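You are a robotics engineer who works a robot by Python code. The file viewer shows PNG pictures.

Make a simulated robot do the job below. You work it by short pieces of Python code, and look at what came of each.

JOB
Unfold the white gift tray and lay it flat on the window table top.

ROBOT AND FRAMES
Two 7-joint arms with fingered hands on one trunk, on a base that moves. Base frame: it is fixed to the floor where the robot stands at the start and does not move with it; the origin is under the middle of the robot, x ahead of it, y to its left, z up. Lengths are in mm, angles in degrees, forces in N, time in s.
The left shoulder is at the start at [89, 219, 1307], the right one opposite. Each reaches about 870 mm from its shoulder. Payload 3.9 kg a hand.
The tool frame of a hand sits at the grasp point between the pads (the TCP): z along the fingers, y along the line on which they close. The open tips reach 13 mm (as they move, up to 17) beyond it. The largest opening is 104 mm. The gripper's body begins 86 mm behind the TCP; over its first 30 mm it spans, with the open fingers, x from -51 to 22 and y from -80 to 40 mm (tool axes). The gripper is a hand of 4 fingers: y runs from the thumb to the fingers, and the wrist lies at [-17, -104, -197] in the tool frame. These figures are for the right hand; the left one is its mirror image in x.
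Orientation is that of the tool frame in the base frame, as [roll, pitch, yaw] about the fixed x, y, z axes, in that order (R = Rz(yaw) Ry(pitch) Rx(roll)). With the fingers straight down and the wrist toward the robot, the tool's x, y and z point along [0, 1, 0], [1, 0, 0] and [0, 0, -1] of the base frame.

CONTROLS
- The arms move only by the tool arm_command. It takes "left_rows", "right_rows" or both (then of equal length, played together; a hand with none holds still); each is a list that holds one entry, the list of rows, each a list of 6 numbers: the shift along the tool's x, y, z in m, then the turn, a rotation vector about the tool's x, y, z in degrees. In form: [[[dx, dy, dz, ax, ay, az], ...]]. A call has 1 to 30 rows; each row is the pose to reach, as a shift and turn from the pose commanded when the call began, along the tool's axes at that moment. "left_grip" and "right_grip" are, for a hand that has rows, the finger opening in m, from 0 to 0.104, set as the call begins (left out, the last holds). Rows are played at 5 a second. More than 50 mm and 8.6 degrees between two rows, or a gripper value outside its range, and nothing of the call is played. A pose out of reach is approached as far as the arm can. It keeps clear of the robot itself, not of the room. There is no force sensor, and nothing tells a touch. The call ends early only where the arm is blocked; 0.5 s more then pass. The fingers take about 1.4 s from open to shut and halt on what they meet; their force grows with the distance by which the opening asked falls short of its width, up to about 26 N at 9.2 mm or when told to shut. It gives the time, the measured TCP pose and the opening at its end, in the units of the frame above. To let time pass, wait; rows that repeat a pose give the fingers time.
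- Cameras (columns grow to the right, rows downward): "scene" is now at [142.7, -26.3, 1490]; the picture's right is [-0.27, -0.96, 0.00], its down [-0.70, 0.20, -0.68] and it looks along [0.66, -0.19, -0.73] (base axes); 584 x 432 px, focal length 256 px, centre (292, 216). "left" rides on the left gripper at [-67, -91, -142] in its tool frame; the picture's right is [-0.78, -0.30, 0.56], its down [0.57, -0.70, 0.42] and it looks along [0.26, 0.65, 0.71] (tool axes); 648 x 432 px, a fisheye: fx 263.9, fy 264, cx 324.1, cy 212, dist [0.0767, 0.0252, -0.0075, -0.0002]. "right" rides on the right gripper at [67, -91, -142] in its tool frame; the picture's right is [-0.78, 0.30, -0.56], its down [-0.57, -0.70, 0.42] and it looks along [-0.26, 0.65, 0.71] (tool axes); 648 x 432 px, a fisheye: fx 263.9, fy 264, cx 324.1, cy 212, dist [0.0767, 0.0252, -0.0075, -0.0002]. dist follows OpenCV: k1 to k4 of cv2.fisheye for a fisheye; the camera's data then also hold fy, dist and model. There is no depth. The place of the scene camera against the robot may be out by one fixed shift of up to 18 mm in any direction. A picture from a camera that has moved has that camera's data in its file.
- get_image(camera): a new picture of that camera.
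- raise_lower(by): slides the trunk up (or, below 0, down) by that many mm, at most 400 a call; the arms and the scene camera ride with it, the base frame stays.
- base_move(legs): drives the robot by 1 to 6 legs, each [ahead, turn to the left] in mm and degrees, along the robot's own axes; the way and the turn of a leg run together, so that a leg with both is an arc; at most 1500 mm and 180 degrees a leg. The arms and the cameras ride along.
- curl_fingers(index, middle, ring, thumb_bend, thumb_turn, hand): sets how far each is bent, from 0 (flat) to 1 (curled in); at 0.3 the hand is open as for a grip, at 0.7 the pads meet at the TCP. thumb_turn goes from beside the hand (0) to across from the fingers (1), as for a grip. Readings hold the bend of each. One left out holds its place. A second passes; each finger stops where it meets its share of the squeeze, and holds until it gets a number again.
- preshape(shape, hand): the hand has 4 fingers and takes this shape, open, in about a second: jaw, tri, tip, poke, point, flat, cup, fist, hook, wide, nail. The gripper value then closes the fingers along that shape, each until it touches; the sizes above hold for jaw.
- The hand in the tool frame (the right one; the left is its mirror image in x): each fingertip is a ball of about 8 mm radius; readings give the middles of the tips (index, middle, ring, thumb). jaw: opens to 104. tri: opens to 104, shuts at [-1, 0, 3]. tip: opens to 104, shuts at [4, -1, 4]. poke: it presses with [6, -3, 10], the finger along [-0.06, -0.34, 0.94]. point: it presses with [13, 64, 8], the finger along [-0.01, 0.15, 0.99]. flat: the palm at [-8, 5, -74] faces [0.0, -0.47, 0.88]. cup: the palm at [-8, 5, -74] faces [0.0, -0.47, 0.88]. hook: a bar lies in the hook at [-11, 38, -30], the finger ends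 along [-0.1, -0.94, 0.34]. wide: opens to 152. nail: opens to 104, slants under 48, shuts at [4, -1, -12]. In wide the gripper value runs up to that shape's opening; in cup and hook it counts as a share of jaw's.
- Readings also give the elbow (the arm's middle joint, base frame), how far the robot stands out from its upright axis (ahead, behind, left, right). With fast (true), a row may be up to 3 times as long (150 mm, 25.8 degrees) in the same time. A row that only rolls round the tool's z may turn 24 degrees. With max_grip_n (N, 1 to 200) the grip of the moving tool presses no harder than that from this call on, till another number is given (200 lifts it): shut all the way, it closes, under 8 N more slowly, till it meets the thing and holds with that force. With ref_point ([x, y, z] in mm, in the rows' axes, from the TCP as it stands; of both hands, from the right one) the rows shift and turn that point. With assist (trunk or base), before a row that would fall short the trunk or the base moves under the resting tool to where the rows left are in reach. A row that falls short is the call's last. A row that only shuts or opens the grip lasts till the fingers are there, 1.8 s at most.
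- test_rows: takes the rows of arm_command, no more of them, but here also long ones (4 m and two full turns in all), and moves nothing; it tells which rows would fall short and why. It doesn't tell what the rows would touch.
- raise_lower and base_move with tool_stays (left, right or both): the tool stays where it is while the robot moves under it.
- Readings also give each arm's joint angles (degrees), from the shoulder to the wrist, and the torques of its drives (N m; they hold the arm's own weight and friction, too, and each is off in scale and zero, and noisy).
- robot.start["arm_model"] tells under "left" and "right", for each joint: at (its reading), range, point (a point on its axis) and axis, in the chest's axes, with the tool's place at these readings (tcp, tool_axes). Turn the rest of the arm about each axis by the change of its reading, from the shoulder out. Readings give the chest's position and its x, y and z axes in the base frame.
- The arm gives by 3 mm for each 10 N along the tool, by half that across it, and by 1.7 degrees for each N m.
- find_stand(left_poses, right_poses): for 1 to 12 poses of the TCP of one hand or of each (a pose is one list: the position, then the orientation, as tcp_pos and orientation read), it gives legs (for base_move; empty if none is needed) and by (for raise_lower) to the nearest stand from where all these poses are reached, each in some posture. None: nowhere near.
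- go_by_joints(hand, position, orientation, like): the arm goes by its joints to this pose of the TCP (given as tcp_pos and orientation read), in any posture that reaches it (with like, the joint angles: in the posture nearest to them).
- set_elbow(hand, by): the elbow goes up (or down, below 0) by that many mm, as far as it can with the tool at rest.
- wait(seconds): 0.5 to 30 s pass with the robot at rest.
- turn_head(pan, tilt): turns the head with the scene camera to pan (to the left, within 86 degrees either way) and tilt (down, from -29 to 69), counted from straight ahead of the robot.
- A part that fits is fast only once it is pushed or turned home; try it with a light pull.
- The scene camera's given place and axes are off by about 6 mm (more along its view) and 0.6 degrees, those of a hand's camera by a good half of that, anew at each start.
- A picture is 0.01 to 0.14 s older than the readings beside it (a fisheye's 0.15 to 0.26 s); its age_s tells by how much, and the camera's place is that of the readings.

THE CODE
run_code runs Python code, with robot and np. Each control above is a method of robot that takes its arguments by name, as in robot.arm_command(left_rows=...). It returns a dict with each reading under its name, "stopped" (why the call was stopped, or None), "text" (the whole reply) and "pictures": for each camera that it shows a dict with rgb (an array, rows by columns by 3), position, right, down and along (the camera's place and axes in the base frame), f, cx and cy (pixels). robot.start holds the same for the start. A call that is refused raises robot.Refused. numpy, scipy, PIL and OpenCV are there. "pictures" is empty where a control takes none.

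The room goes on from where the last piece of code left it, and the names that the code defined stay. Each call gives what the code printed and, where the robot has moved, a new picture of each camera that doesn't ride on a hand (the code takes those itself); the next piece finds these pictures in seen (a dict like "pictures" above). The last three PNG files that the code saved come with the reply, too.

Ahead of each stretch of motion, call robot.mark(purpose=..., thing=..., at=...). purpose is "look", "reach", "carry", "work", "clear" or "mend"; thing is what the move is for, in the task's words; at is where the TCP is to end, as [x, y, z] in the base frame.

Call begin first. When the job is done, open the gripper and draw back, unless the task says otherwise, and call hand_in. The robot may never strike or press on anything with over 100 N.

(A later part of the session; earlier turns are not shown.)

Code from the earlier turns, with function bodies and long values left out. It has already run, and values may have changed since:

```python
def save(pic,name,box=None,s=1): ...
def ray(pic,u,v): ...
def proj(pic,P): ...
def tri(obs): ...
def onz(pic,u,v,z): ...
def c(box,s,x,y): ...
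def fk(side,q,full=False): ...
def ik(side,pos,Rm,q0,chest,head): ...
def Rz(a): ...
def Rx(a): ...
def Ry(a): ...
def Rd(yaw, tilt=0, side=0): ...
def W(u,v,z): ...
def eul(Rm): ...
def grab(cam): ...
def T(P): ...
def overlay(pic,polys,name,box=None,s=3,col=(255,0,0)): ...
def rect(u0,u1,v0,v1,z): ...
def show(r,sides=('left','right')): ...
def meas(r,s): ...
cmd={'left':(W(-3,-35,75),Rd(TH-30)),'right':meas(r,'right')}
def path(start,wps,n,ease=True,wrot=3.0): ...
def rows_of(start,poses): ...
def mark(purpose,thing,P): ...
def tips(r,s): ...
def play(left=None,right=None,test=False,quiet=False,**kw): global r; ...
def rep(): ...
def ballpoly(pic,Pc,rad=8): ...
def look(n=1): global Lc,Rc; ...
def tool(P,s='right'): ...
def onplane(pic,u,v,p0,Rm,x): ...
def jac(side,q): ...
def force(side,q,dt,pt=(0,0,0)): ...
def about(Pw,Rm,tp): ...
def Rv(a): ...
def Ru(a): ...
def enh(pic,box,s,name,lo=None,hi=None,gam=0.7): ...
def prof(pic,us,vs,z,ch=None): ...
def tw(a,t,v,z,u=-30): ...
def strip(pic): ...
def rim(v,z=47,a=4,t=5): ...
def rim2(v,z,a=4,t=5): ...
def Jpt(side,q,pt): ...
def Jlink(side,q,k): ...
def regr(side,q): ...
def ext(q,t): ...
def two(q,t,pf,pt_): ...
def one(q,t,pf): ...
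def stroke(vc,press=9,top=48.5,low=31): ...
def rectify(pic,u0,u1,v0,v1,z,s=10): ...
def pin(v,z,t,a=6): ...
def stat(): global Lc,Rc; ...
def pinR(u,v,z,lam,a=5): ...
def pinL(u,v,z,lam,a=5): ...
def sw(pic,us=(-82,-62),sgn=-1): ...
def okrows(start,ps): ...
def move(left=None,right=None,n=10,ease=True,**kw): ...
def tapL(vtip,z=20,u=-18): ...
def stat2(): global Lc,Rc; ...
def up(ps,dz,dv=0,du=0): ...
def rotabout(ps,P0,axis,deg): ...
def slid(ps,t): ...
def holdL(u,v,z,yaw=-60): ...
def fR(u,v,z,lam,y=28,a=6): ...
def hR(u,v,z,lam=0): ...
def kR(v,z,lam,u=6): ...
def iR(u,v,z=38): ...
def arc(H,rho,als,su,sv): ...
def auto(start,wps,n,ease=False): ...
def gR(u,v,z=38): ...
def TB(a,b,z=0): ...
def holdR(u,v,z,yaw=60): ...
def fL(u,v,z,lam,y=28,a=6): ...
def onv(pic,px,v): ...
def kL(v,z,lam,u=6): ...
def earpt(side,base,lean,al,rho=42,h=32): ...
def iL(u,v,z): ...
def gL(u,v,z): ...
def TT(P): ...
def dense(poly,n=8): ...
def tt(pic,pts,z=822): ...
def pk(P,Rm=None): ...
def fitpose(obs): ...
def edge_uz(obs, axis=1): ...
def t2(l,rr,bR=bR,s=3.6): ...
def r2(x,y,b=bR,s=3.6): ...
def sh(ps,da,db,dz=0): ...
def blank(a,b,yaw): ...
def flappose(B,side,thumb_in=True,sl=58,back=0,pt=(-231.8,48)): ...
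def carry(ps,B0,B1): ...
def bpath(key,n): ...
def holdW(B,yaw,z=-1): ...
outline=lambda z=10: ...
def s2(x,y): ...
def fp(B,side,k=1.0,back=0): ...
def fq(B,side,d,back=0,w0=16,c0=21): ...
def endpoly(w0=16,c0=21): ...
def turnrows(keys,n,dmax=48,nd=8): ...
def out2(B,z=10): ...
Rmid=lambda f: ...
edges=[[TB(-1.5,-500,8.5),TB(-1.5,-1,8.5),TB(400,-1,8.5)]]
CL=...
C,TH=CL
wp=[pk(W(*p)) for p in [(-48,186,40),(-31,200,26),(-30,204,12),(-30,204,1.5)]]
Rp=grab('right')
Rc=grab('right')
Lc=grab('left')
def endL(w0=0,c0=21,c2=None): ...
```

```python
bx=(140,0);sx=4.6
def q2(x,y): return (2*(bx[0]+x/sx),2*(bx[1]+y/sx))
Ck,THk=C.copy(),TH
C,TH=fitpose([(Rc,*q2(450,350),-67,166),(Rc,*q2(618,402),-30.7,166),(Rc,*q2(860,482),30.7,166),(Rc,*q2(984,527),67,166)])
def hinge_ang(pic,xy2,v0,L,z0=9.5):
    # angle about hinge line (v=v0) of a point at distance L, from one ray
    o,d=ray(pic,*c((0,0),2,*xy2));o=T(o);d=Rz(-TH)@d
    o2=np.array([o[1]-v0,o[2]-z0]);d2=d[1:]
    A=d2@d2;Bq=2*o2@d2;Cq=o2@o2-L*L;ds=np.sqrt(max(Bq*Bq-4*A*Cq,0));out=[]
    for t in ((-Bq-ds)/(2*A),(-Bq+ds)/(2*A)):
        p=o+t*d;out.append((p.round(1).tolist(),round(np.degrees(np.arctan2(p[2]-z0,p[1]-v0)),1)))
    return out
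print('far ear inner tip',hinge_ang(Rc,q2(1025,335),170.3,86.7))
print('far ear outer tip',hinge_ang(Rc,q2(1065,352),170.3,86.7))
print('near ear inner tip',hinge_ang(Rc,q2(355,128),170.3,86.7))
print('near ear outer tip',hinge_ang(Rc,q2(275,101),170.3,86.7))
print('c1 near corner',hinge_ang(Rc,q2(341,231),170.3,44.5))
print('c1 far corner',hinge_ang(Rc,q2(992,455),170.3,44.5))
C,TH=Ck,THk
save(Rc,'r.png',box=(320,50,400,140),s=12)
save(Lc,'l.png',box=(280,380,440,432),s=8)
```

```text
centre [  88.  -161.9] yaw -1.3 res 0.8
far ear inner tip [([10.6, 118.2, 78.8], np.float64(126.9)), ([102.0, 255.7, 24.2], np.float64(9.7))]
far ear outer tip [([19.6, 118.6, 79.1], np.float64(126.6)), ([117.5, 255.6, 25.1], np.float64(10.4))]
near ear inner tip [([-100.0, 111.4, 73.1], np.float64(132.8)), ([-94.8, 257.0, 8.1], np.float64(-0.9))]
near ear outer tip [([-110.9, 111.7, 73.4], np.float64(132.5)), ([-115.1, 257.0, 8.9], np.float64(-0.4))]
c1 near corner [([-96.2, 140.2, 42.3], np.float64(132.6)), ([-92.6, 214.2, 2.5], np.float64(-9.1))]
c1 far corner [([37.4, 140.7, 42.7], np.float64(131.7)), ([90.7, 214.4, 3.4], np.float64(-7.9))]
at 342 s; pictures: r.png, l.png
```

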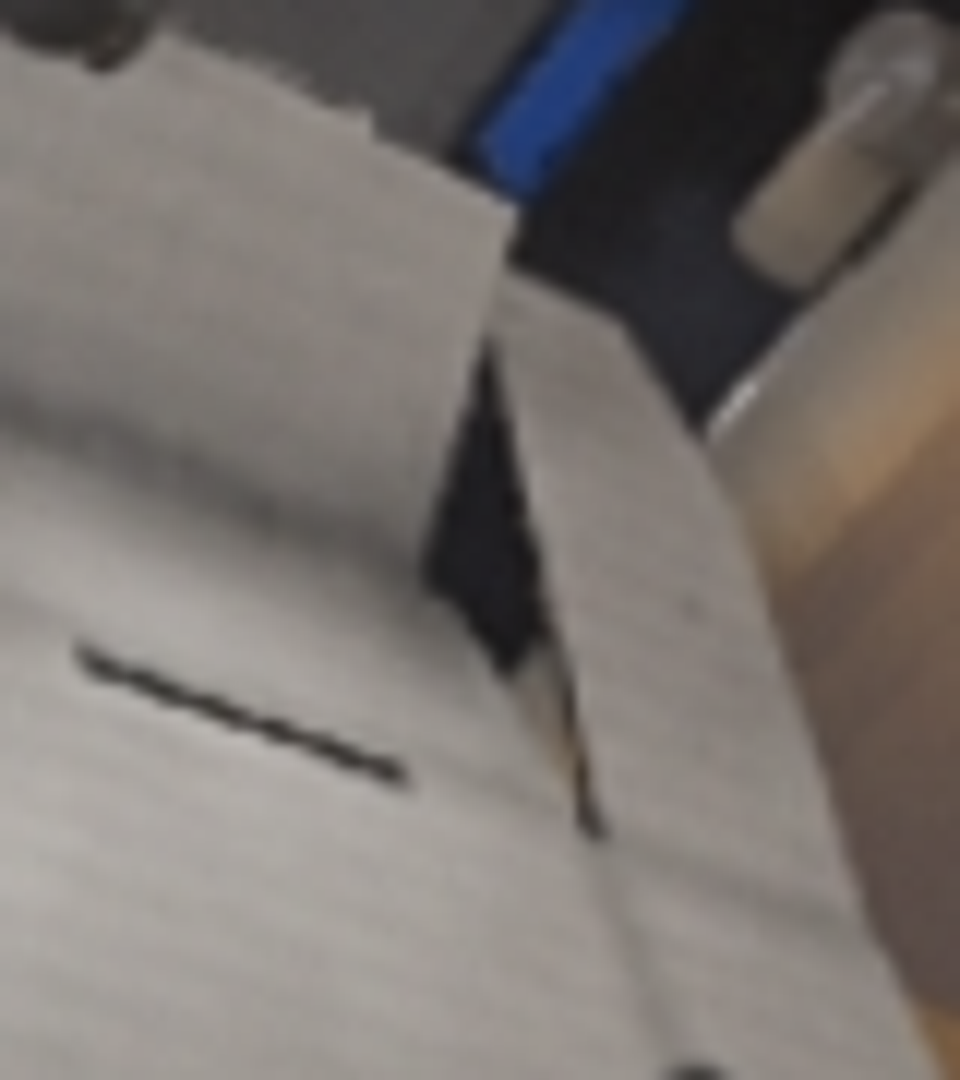

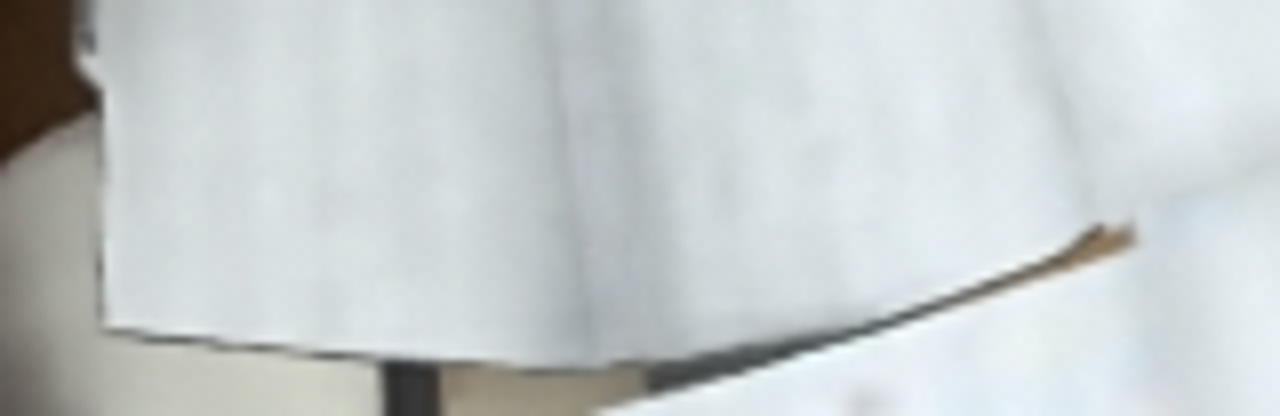

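```python
wp=[pk(W(*p)) for p in [(75,203,54),(110,214,34),(114,215,16),(114,215,0)]]
mark('work','far ear of the gift tray (bend it flat)',wp[-1][0])
play(left=path(cmd['left'],wp,11))
Lp=grab('left');Rp=grab('right')
mark('reach','end flap of the gift tray',pk(W(20,190,62))[0])
play(left=path(cmd['left'],[pk(W(112,213,30)),pk(W(75,200,58)),pk(W(20,190,62))],9),quiet=True)
Rc=grab('right');Lc=grab('left')
overlay(Rp,outline(),'p.png',box=(140,0,420,160),s=4.6)
overlay(Lc,outline()+endL(),'l.png',s=2)
overlay(Rc,outline()+endL(),'r.png',box=(140,0,420,160),s=4.6)
```

```text
left cmd [115.8 222.2   3. ] err [-0.7  0.9 -0.4] rot [-0.1  0.1  0.4] w 0.0 [0.71, 0.93, 0.95, 1.0, 1.0] 
   q [-2.6, 66.9, -46.5, 93.1, -50.8, -22.8, 121.9] tq [5.91, 9.18, 6.42, 3.64, -0.15, -0.44, -0.15] 
   tips [[116.1, 215.7, 0.0], [95.5, 233.1, 44.1], [89.6, 251.5, 51.0], [98.1, 215.5, 38.7]]
right cmd [-4.8 -7.7 -1. ] err [-0.8  1.9  4.6] rot [-0.  -0.2  0.1] w 151.9 [0.14, 0.16, 0.12, 0.0, 0.96] 
   q [52.6, 29.4, -101.2, 102.1, 11.2, -37.5, 65.9] tq [7.14, 0.42, 6.06, 5.04, -0.53, 0.25, -0.03] 
   tips [[25.5, 71.2, 20.3], [48.7, 59.0, 17.7], [70.0, 45.2, 19.7], [-47.7, -78.3, 16.5]]
at 347 s; pictures: scene, p.png, l.png, r.png
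```

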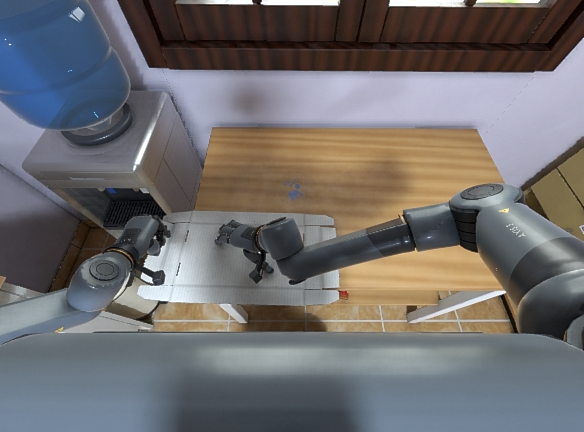

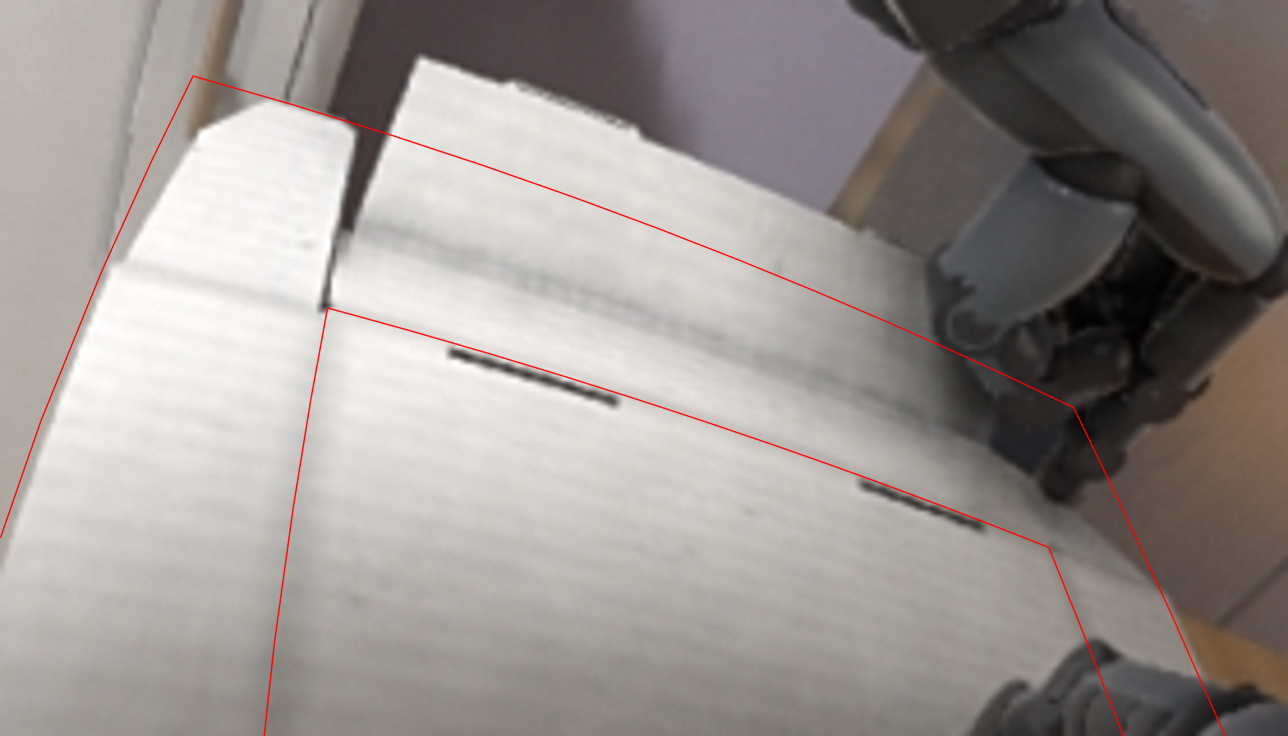

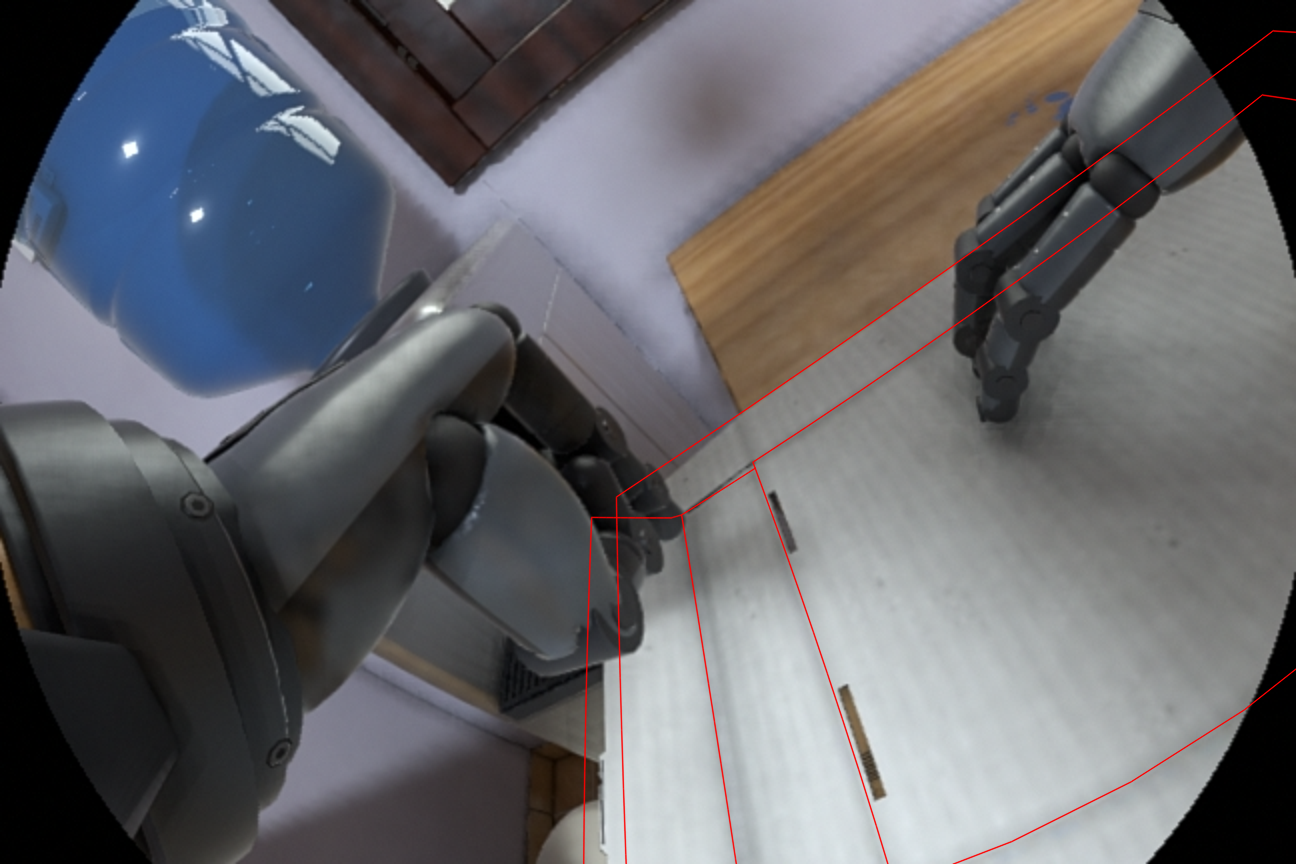

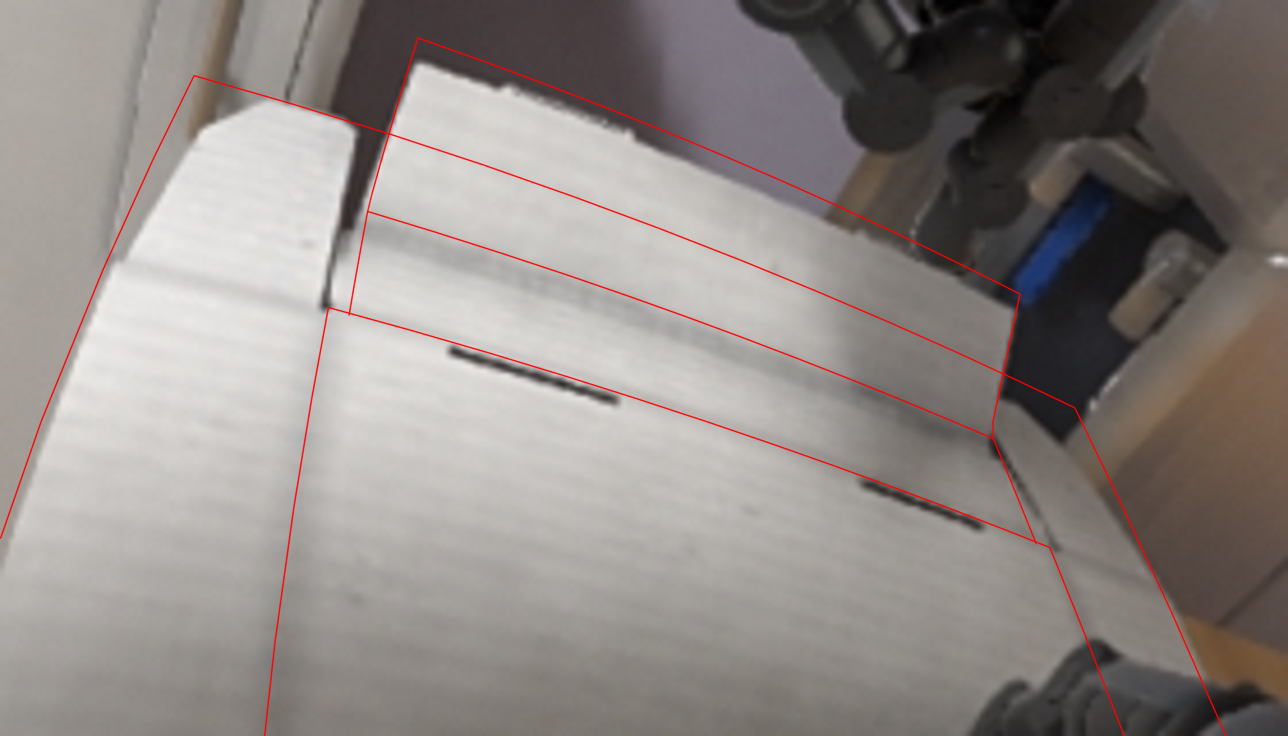

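```python
h=cmd['right']
C=C+Rz(6.3)@np.array([48,-47,0]);TH=6.3-1.5
pl=pk(W(-20,228,50))
mark('carry','unfolded gift tray (top crease to the table edge)',sh(h,50,-49)[0])
ra=path(h,[sh(h,19,-2),sh(h,37,-20),sh(h,50,-49)],8);la=path(cmd['left'],[pl],8)
play(left=la,right=ra)
Rc=grab('right');Lc=grab('left')
overlay(Lc,outline()+endL()+edges,'l.png',s=2)
overlay(Rc,outline()+endL()+edges,'r.png',s=2)
```

```text
left cmd [-18.2 235.2  53. ] err [-2.9 -0.   0.2] rot [ 0.  -0.   0.5] w 0.0 [0.71, 0.93, 0.95, 1.0, 1.0] 
   q [-15.7, 81.3, -45.3, 115.7, -50.6, -35.7, 124.2] tq [4.01, 8.56, 5.19, 4.15, -0.38, -0.47, -0.16] 
   tips [[-20.1, 227.8, 50.6], [-40.7, 245.1, 94.7], [-46.6, 263.5, 101.6], [-38.2, 227.5, 89.2]]
right cmd [-2.8 -9.6 -1. ] err [-0.7  4.1  4.4] rot [-0.2 -0.1 -0.1] w 152.0 [0.14, 0.15, 0.12, 0.0, 0.96] 
   q [56.4, 36.3, -101.9, 101.1, 16.3, -29.3, 62.5] tq [7.18, 3.71, 5.37, 2.1, -0.36, -0.43, -0.22] 
   tips [[28.2, 71.4, 19.8], [51.3, 58.9, 17.6], [72.6, 45.0, 19.2], [-46.0, -77.7, 16.6]]
at 349 s; pictures: scene, l.png, r.png
```

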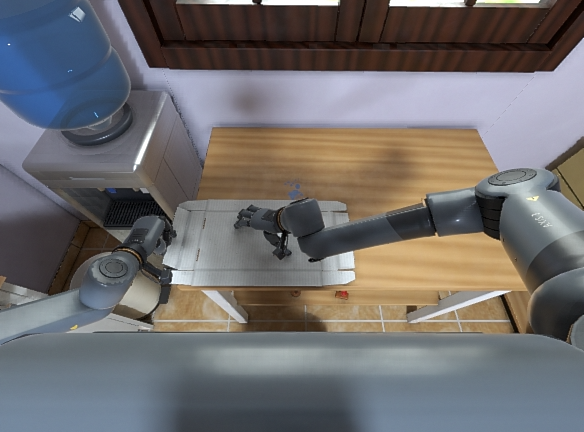

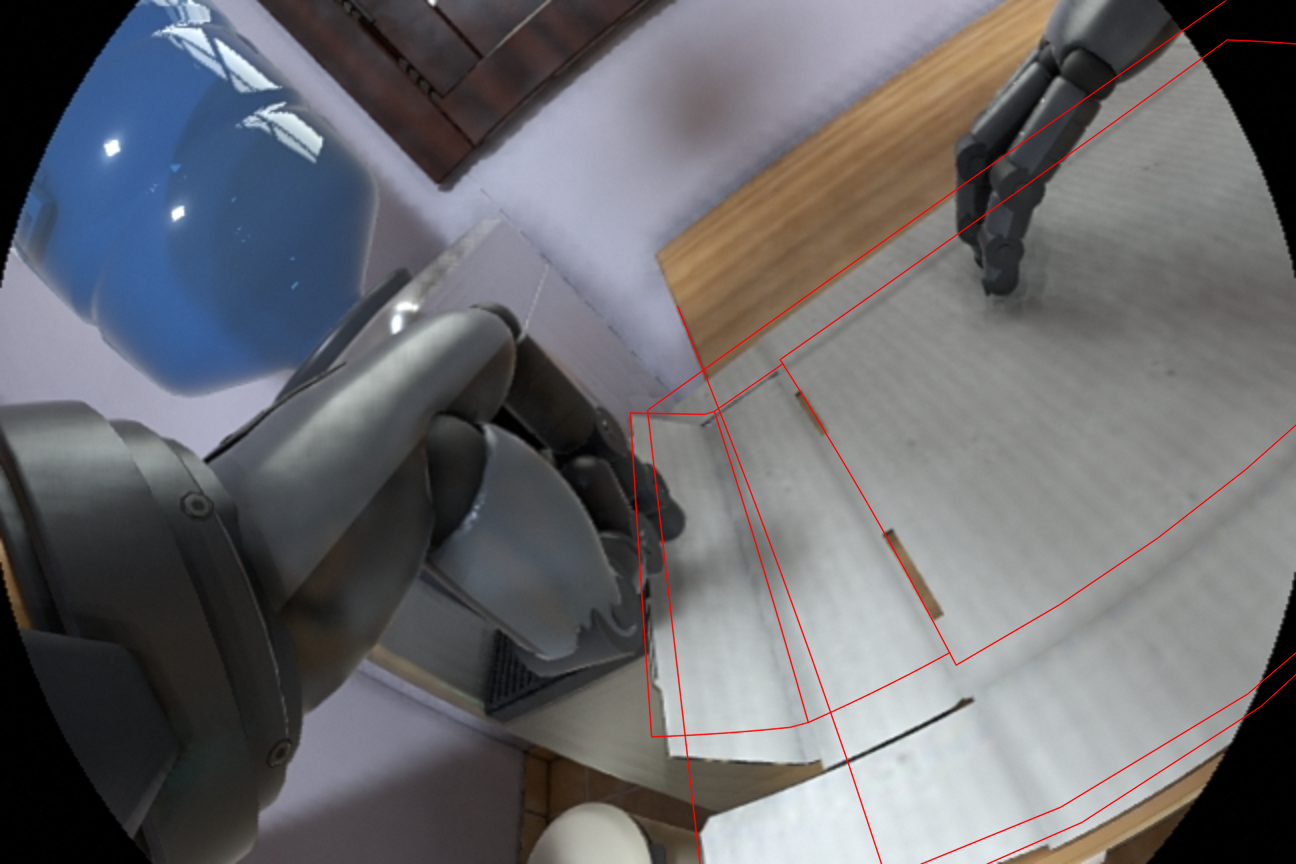

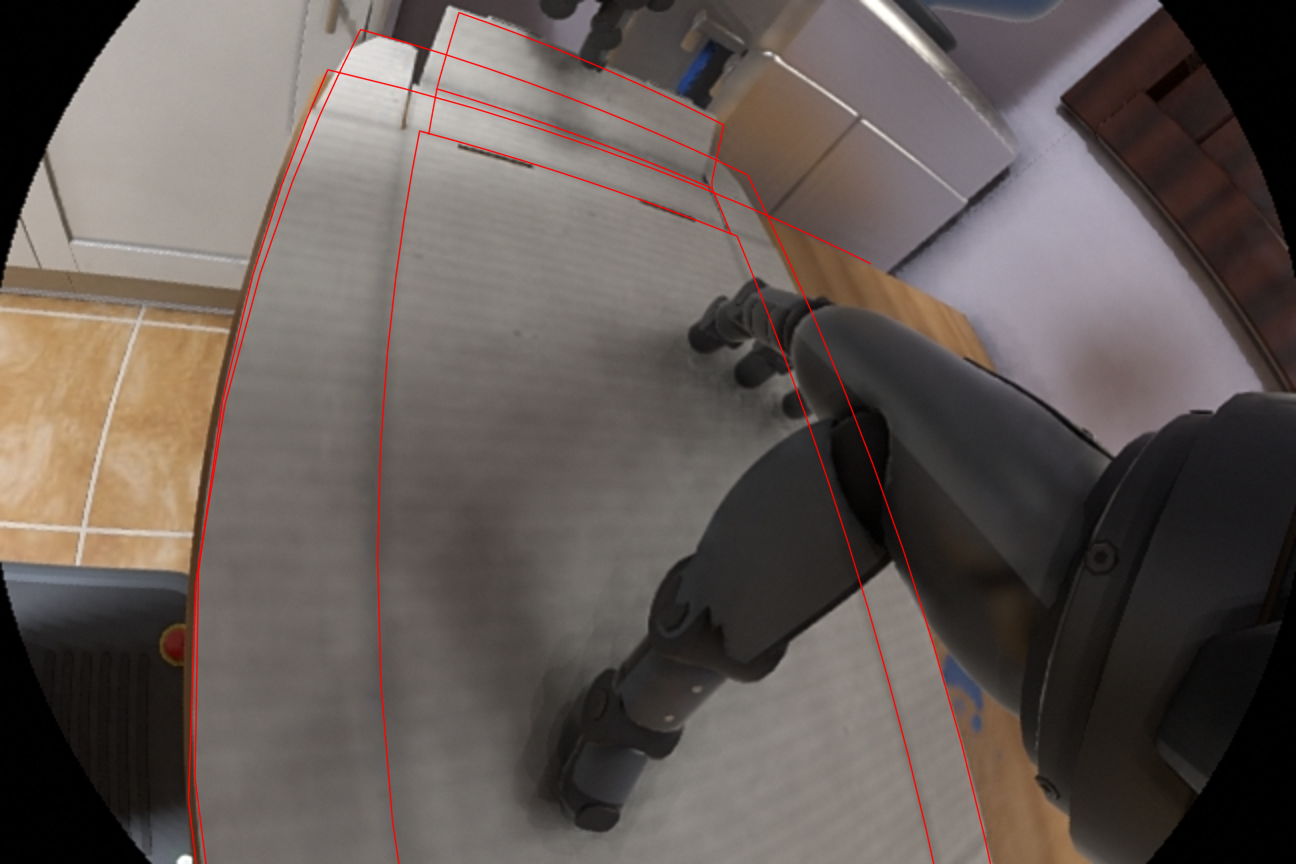

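```python
CR=fitpose([(Rc,459,145,-67,166),(Rc,532,166,-30.7,166),(Rc,641,201,30.7,166),(Rc,696,220,67,166)])
CL=fitpose([(Lc,798,393,67,166),(Lc,826,433,30.7,166),(Lc,889,532,-30.7,166),(Lc,938,617,-67,166)])
C,TH=CL
overlay(Lc,outline()+endL()+edges,'l.png',box=(300,160,540,432),s=4.5)
for p in [(821,764),(705,424),(705,380),(657,256),(680,318)]: print(p,TT(onz(Lc,*c((0,0),2,*p),821.5)),T(onz(Lc,*c((0,0),2,*p),821.5)))
print(TT(W(-87,215,0)),TT(W(87,215,0)))
```

```text
centre [ 130.6 -207.4] yaw -0.35 res 0.3
centre [ 127. -207.] yaw -0.19 res 1.0
(821, 764) [38.4  6.   9.5] [-89.3 212.7   9.5]
(705, 424) [219.8   8.6   9.5] [ 92.1 215.9   9.5]
(705, 380) [260.6  -0.2   9.5] [133.  207.2   9.5]
(657, 256) [571.9  -1.9   9.5] [444.2 206.5   9.5]
(680, 318) [369.2   0.2   9.5] [241.6 208.    9.5]
[40.7  8.3  0. ] [214.7   7.7   0. ]
at 349 s; pictures: l.png
```

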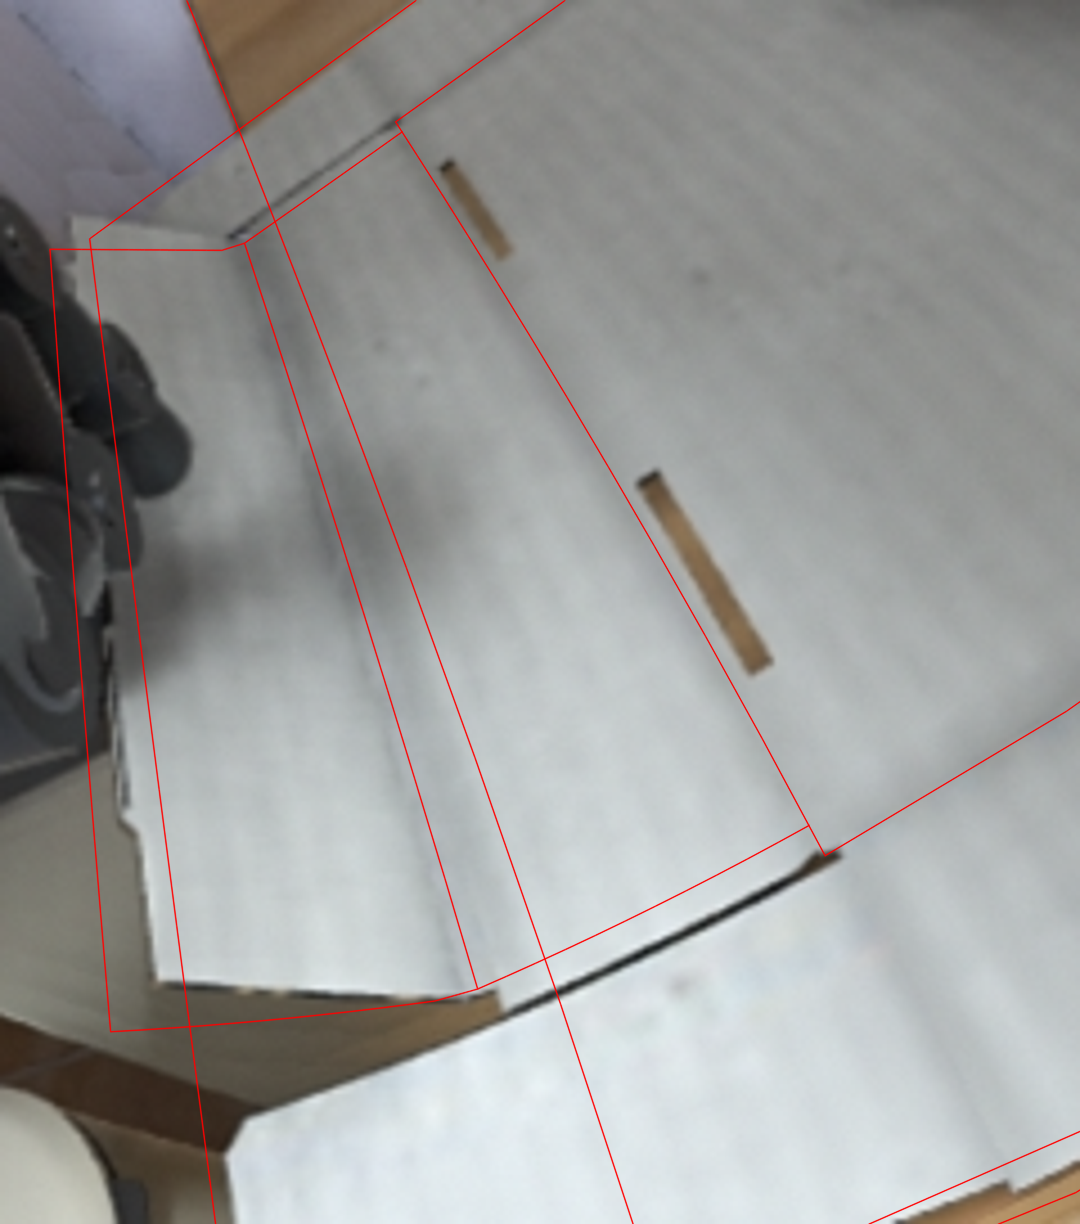

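```python
wp=[pk(W(-20,v,z)) for v,z in [(231,41),(240,30),(247,17),(250,4)]]
mark('work','end flap of the gift tray (bend it flat)',wp[-1][0])
play(left=path(cmd['left'],wp,8))
Lp=grab('left');Rp=grab('right')
play(left=path(cmd['left'],[pk(W(-20,236,46))],4),quiet=True)
Rc=grab('right');Lc=grab('left')
overlay(Rp,outline(),'p.png',box=(140,0,420,160),s=4.6)
overlay(Lc,outline()+endL(0,0,21)+edges,'l.png',box=(300,160,540,432),s=4.5)
overlay(Rc,outline()+endL(0,0,21),'r.png',box=(140,0,420,160),s=4.6)
```

```text
left cmd [-18.  257.1   7. ] err [-2.8  0.6  0.2] rot [-0.1 -0.   0.4] w 0.0 [0.71, 0.93, 0.95, 1.0, 1.0] 
   q [-17.5, 75.9, -44.0, 105.2, -63.2, -30.6, 134.2] tq [3.72, 9.57, 5.22, 3.68, -0.08, -0.47, -0.17] 
   tips [[-20.0, 250.3, 4.6], [-40.2, 268.2, 48.7], [-45.7, 286.7, 55.6], [-38.1, 250.6, 43.2]]
right cmd [  3.  -13.5  -1. ] err [-0.5  4.   4.4] rot [-0.2 -0.1 -0.1] w 152.0 [0.14, 0.16, 0.12, 0.0, 0.96] 
   q [56.4, 36.3, -101.9, 101.1, 16.2, -29.3, 62.5] tq [7.59, 3.4, 4.81, 1.87, -0.23, -0.4, -0.22] 
   tips [[36.0, 66.7, 19.8], [58.8, 53.7, 17.6], [79.7, 39.3, 19.2], [-41.7, -80.6, 16.6]]
at 353 s; pictures: scene, p.png, l.png, r.png
```

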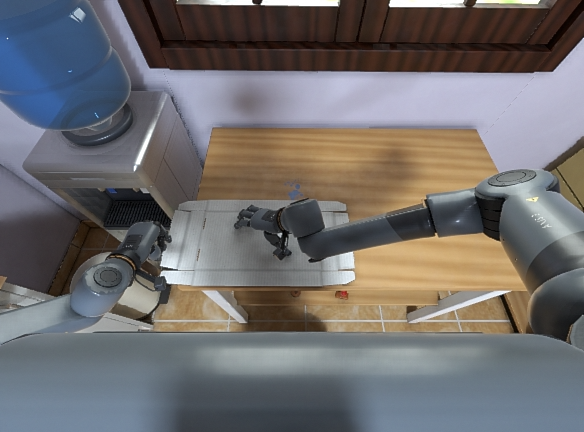

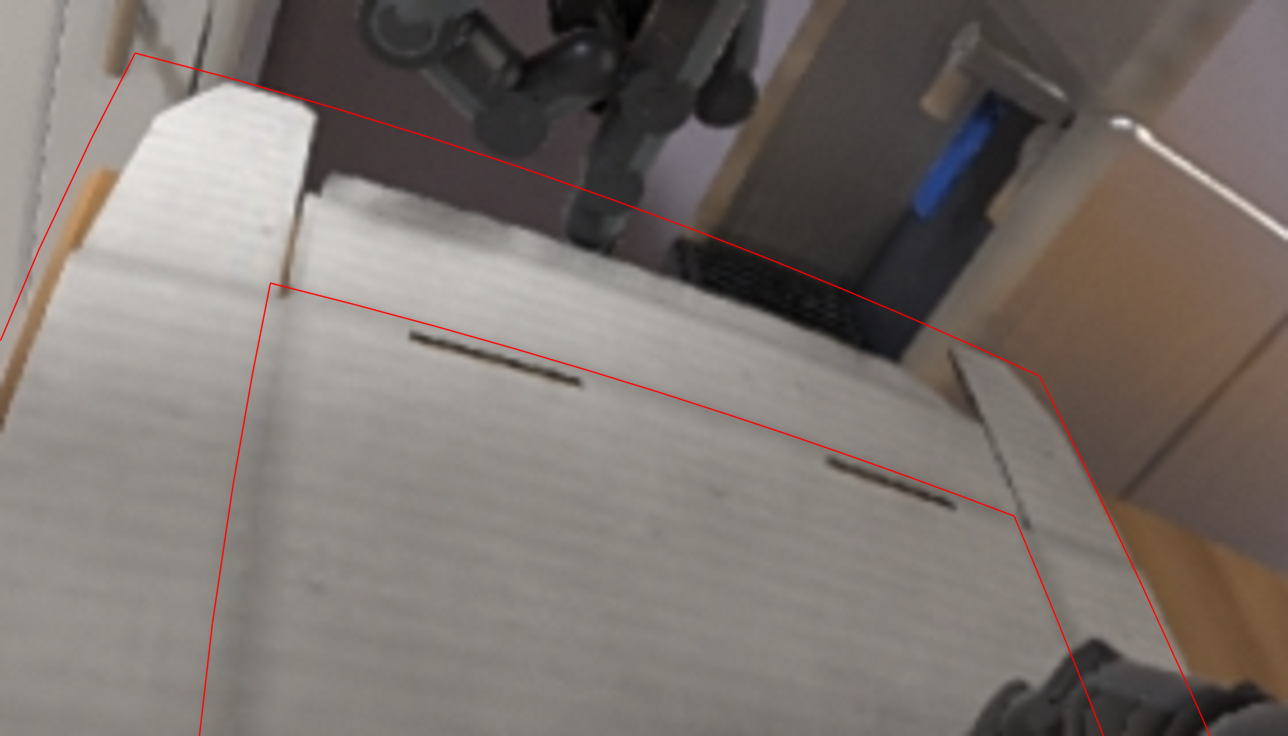

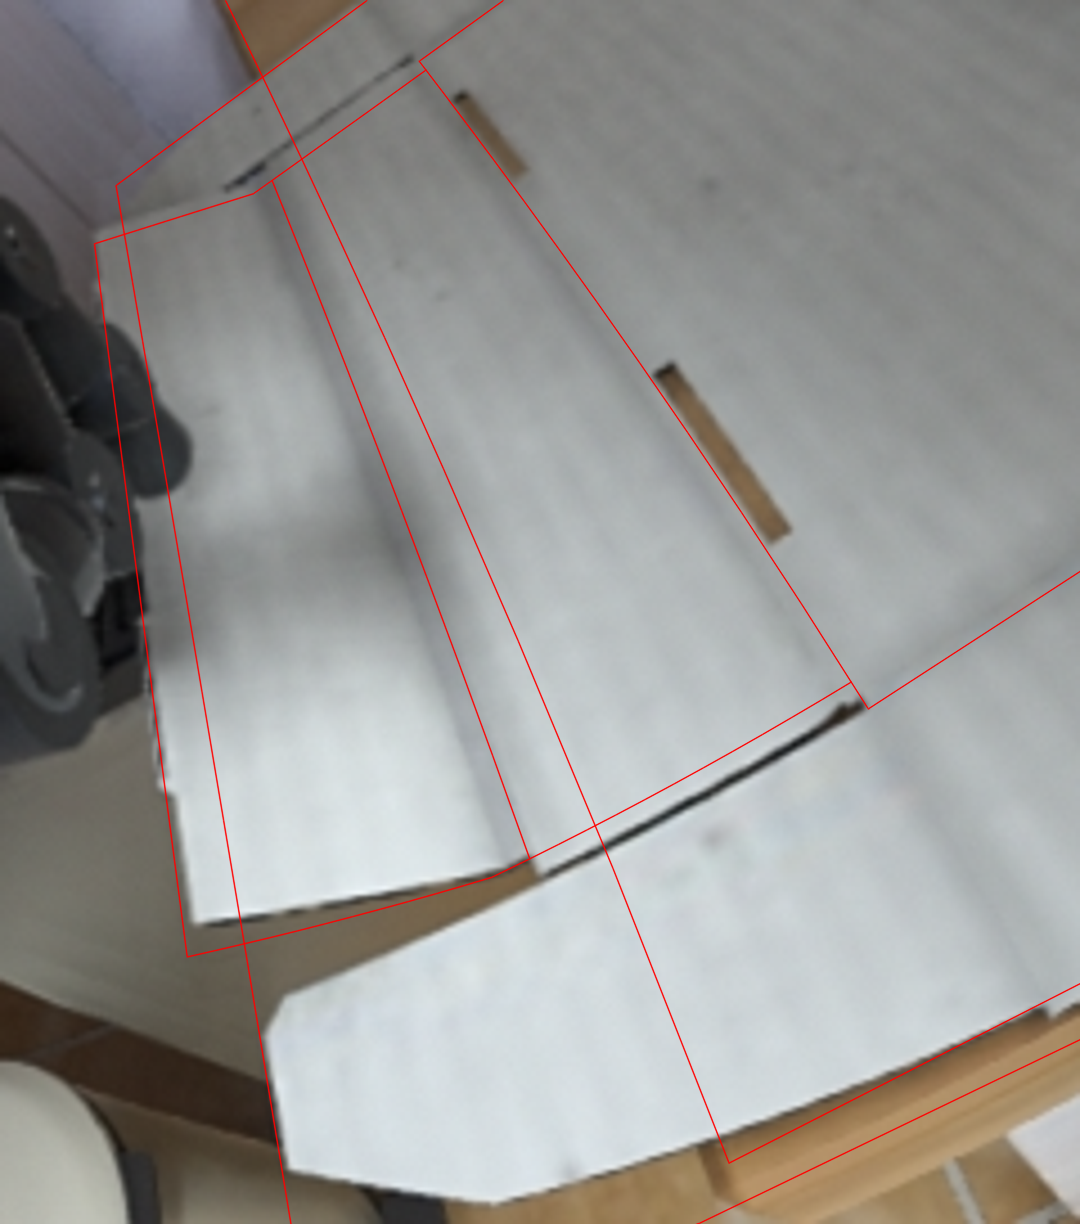

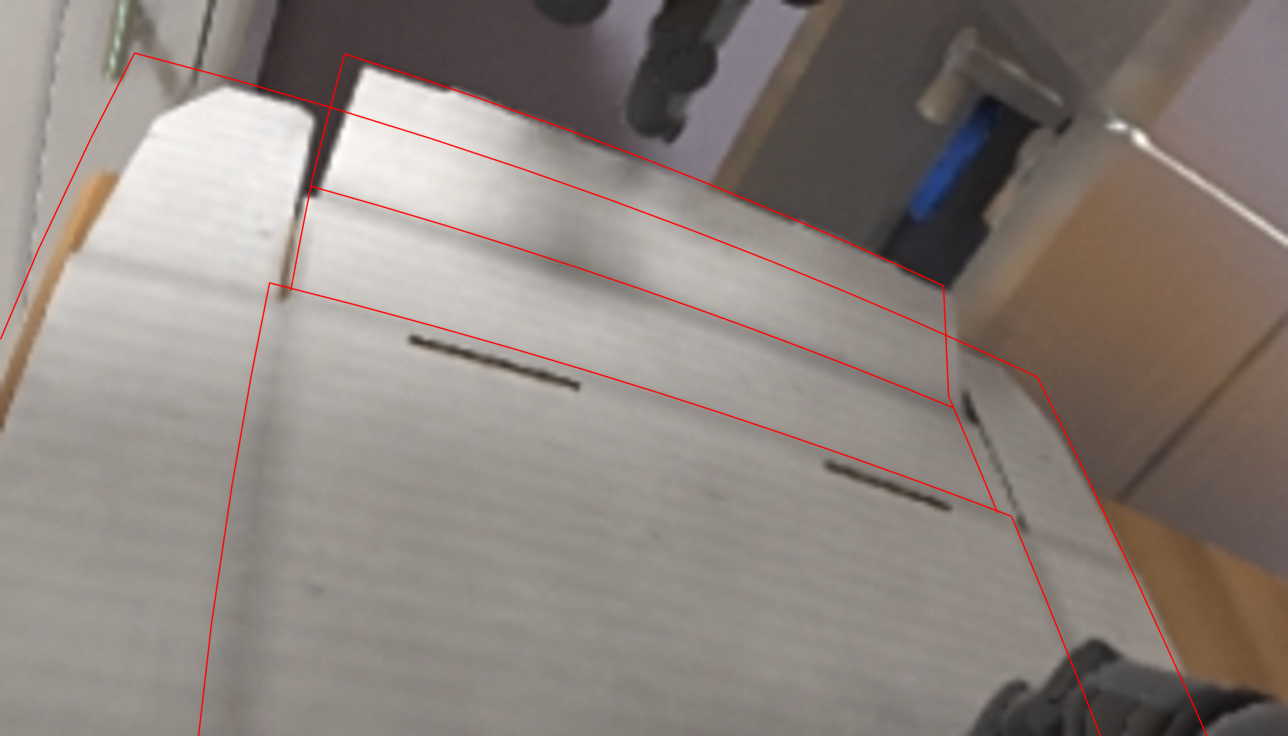

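```python
h=cmd['right']
C=C+Rz(6.3)@np.array([0,-12.5,0])
mark('carry','unfolded gift tray (second top crease to the table edge)',sh(h,0,-13)[0])
move(left=[pk(W(-20,243,37))],right=[sh(h,0,-13)],n=4)
Rc=grab('right');Lc=grab('left')
overlay(Lc,outline()+endL(0,0,21)+edges,'l.png',box=(300,160,540,432),s=4.5)
overlay(Rc,outline()+endL(0,0,21)+edges,'r.png',box=(140,0,420,160),s=4.6)
```

```text
left cmd [-18.  250.1  40. ] err [-1.7 -0.9  1. ] rot [ 0.  -0.   0.5] w 0.0 [0.71, 0.93, 0.95, 1.0, 1.0] 
   q [-17.5, 80.1, -44.9, 113.3, -55.2, -34.9, 127.7] tq [4.07, 8.26, 4.99, 3.93, -0.26, -0.41, -0.21] 
   tips [[-18.9, 241.9, 38.4], [-39.1, 259.6, 82.5], [-44.6, 278.1, 89.4], [-37.0, 242.0, 77.0]]
right cmd [  3. -14.  -1.] err [-1.3  2.5  3.4] rot [ 0.  -0.1  0.2] w 152.3 [0.14, 0.16, 0.12, 0.0, 0.96] 
   q [55.7, 38.7, -101.9, 102.3, 15.5, -28.0, 61.9] tq [7.62, 3.45, 4.73, 1.92, -0.17, -0.29, -0.15] 
   tips [[34.8, 64.8, 19.1], [57.6, 52.7, 16.4], [78.6, 37.6, 18.4], [-43.4, -83.1, 16.6]]
at 354 s; pictures: scene, l.png, r.png
```

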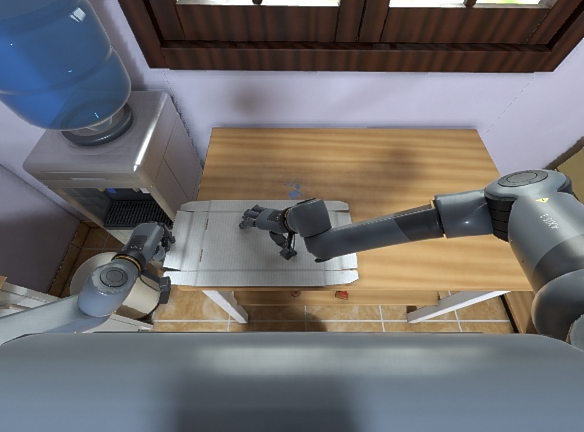

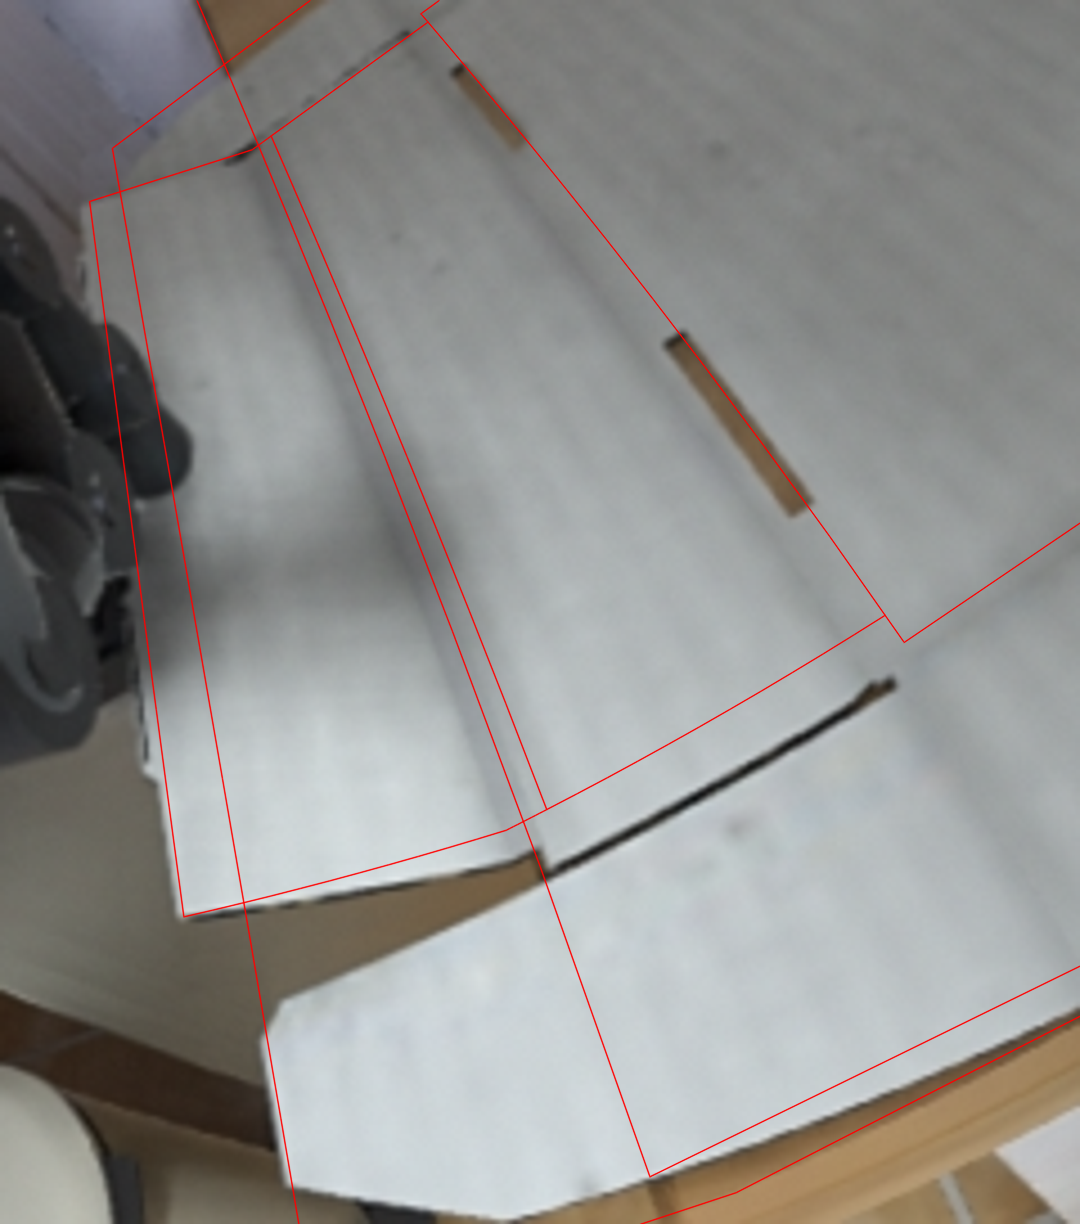

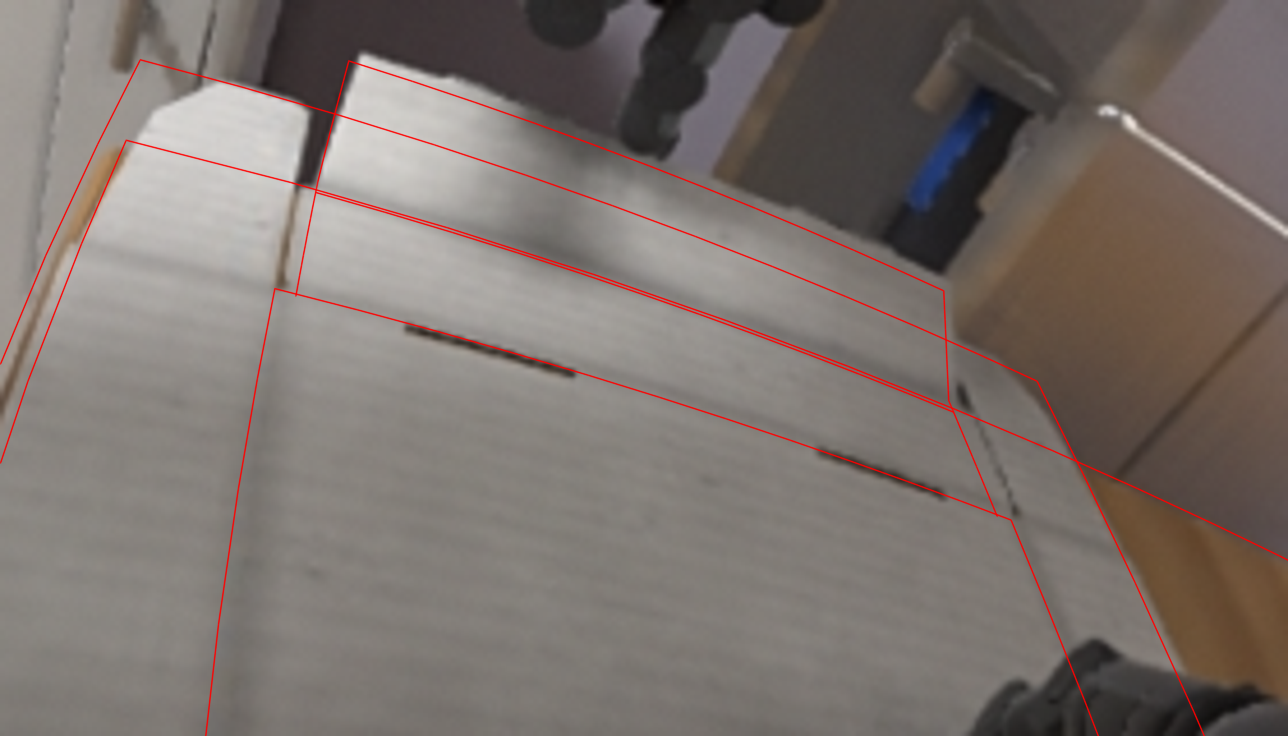

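```python
def l2(x,y): return (2*(300+x/4.5),2*(160+y/4.5))
C,TH=fitpose([(Lc,*l2(457,68),67,166),(Lc,*l2(520,146),30.7,166),(Lc,*l2(675,337),-30.7,166),(Lc,*l2(802,510),-67,166)])
print('c2',TT(W(-87,219.5,0)),TT(W(87,219.5,0)))
h=cmd['right']
C=C+Rz(6.3)@np.array([0,-6.5,0])
mark('carry','unfolded gift tray (second top crease to the table edge)',sh(h,0,-8)[0])
move(left=[pk(W(-20,245,34))],right=[sh(h,0,-8)],n=3)
Rc=grab('right');Lc=grab('left')
overlay(Lc,outline()+endL(0,0,21)+edges,'l.png',box=(300,160,540,432),s=4.5)
overlay(Rc,outline()+endL(0,0,21)+edges,'r.png',box=(140,0,420,160),s=4.6)
```

```text
centre [ 125. -214.] yaw 0.21 res 1.0
c2 [37.3  5.2  0. ] [211.3   5.8   0. ]
left cmd [-18.  252.1  37. ] err [-0.7 -0.5  1. ] rot [-0.1  0.   0.4] w 0.0 [0.71, 0.93, 0.95, 1.0, 1.0] 
   q [-17.9, 79.8, -44.9, 112.9, -56.2, -34.8, 128.4] tq [3.53, 9.14, 4.99, 4.45, -0.29, -0.52, -0.21] 
   tips [[-17.9, 244.2, 35.4], [-38.0, 262.2, 79.5], [-43.3, 280.8, 86.4], [-36.0, 244.6, 74.0]]
right cmd [  4.9 -21.   -1. ] err [-0.7  1.5  4.3] rot [-0.  0.  0.] w 151.8 [0.14, 0.16, 0.12, 0.0, 0.95] 
   q [55.6, 40.0, -102.0, 102.9, 15.5, -27.6, 61.6] tq [6.71, 4.08, 4.61, 1.95, -0.23, -0.37, -0.19] 
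   tips [[38.1, 56.4, 19.9], [60.5, 43.2, 17.9], [81.6, 28.8, 19.1], [-42.7, -89.3, 15.8]]
at 355 s; pictures: scene, l.png, r.png
```

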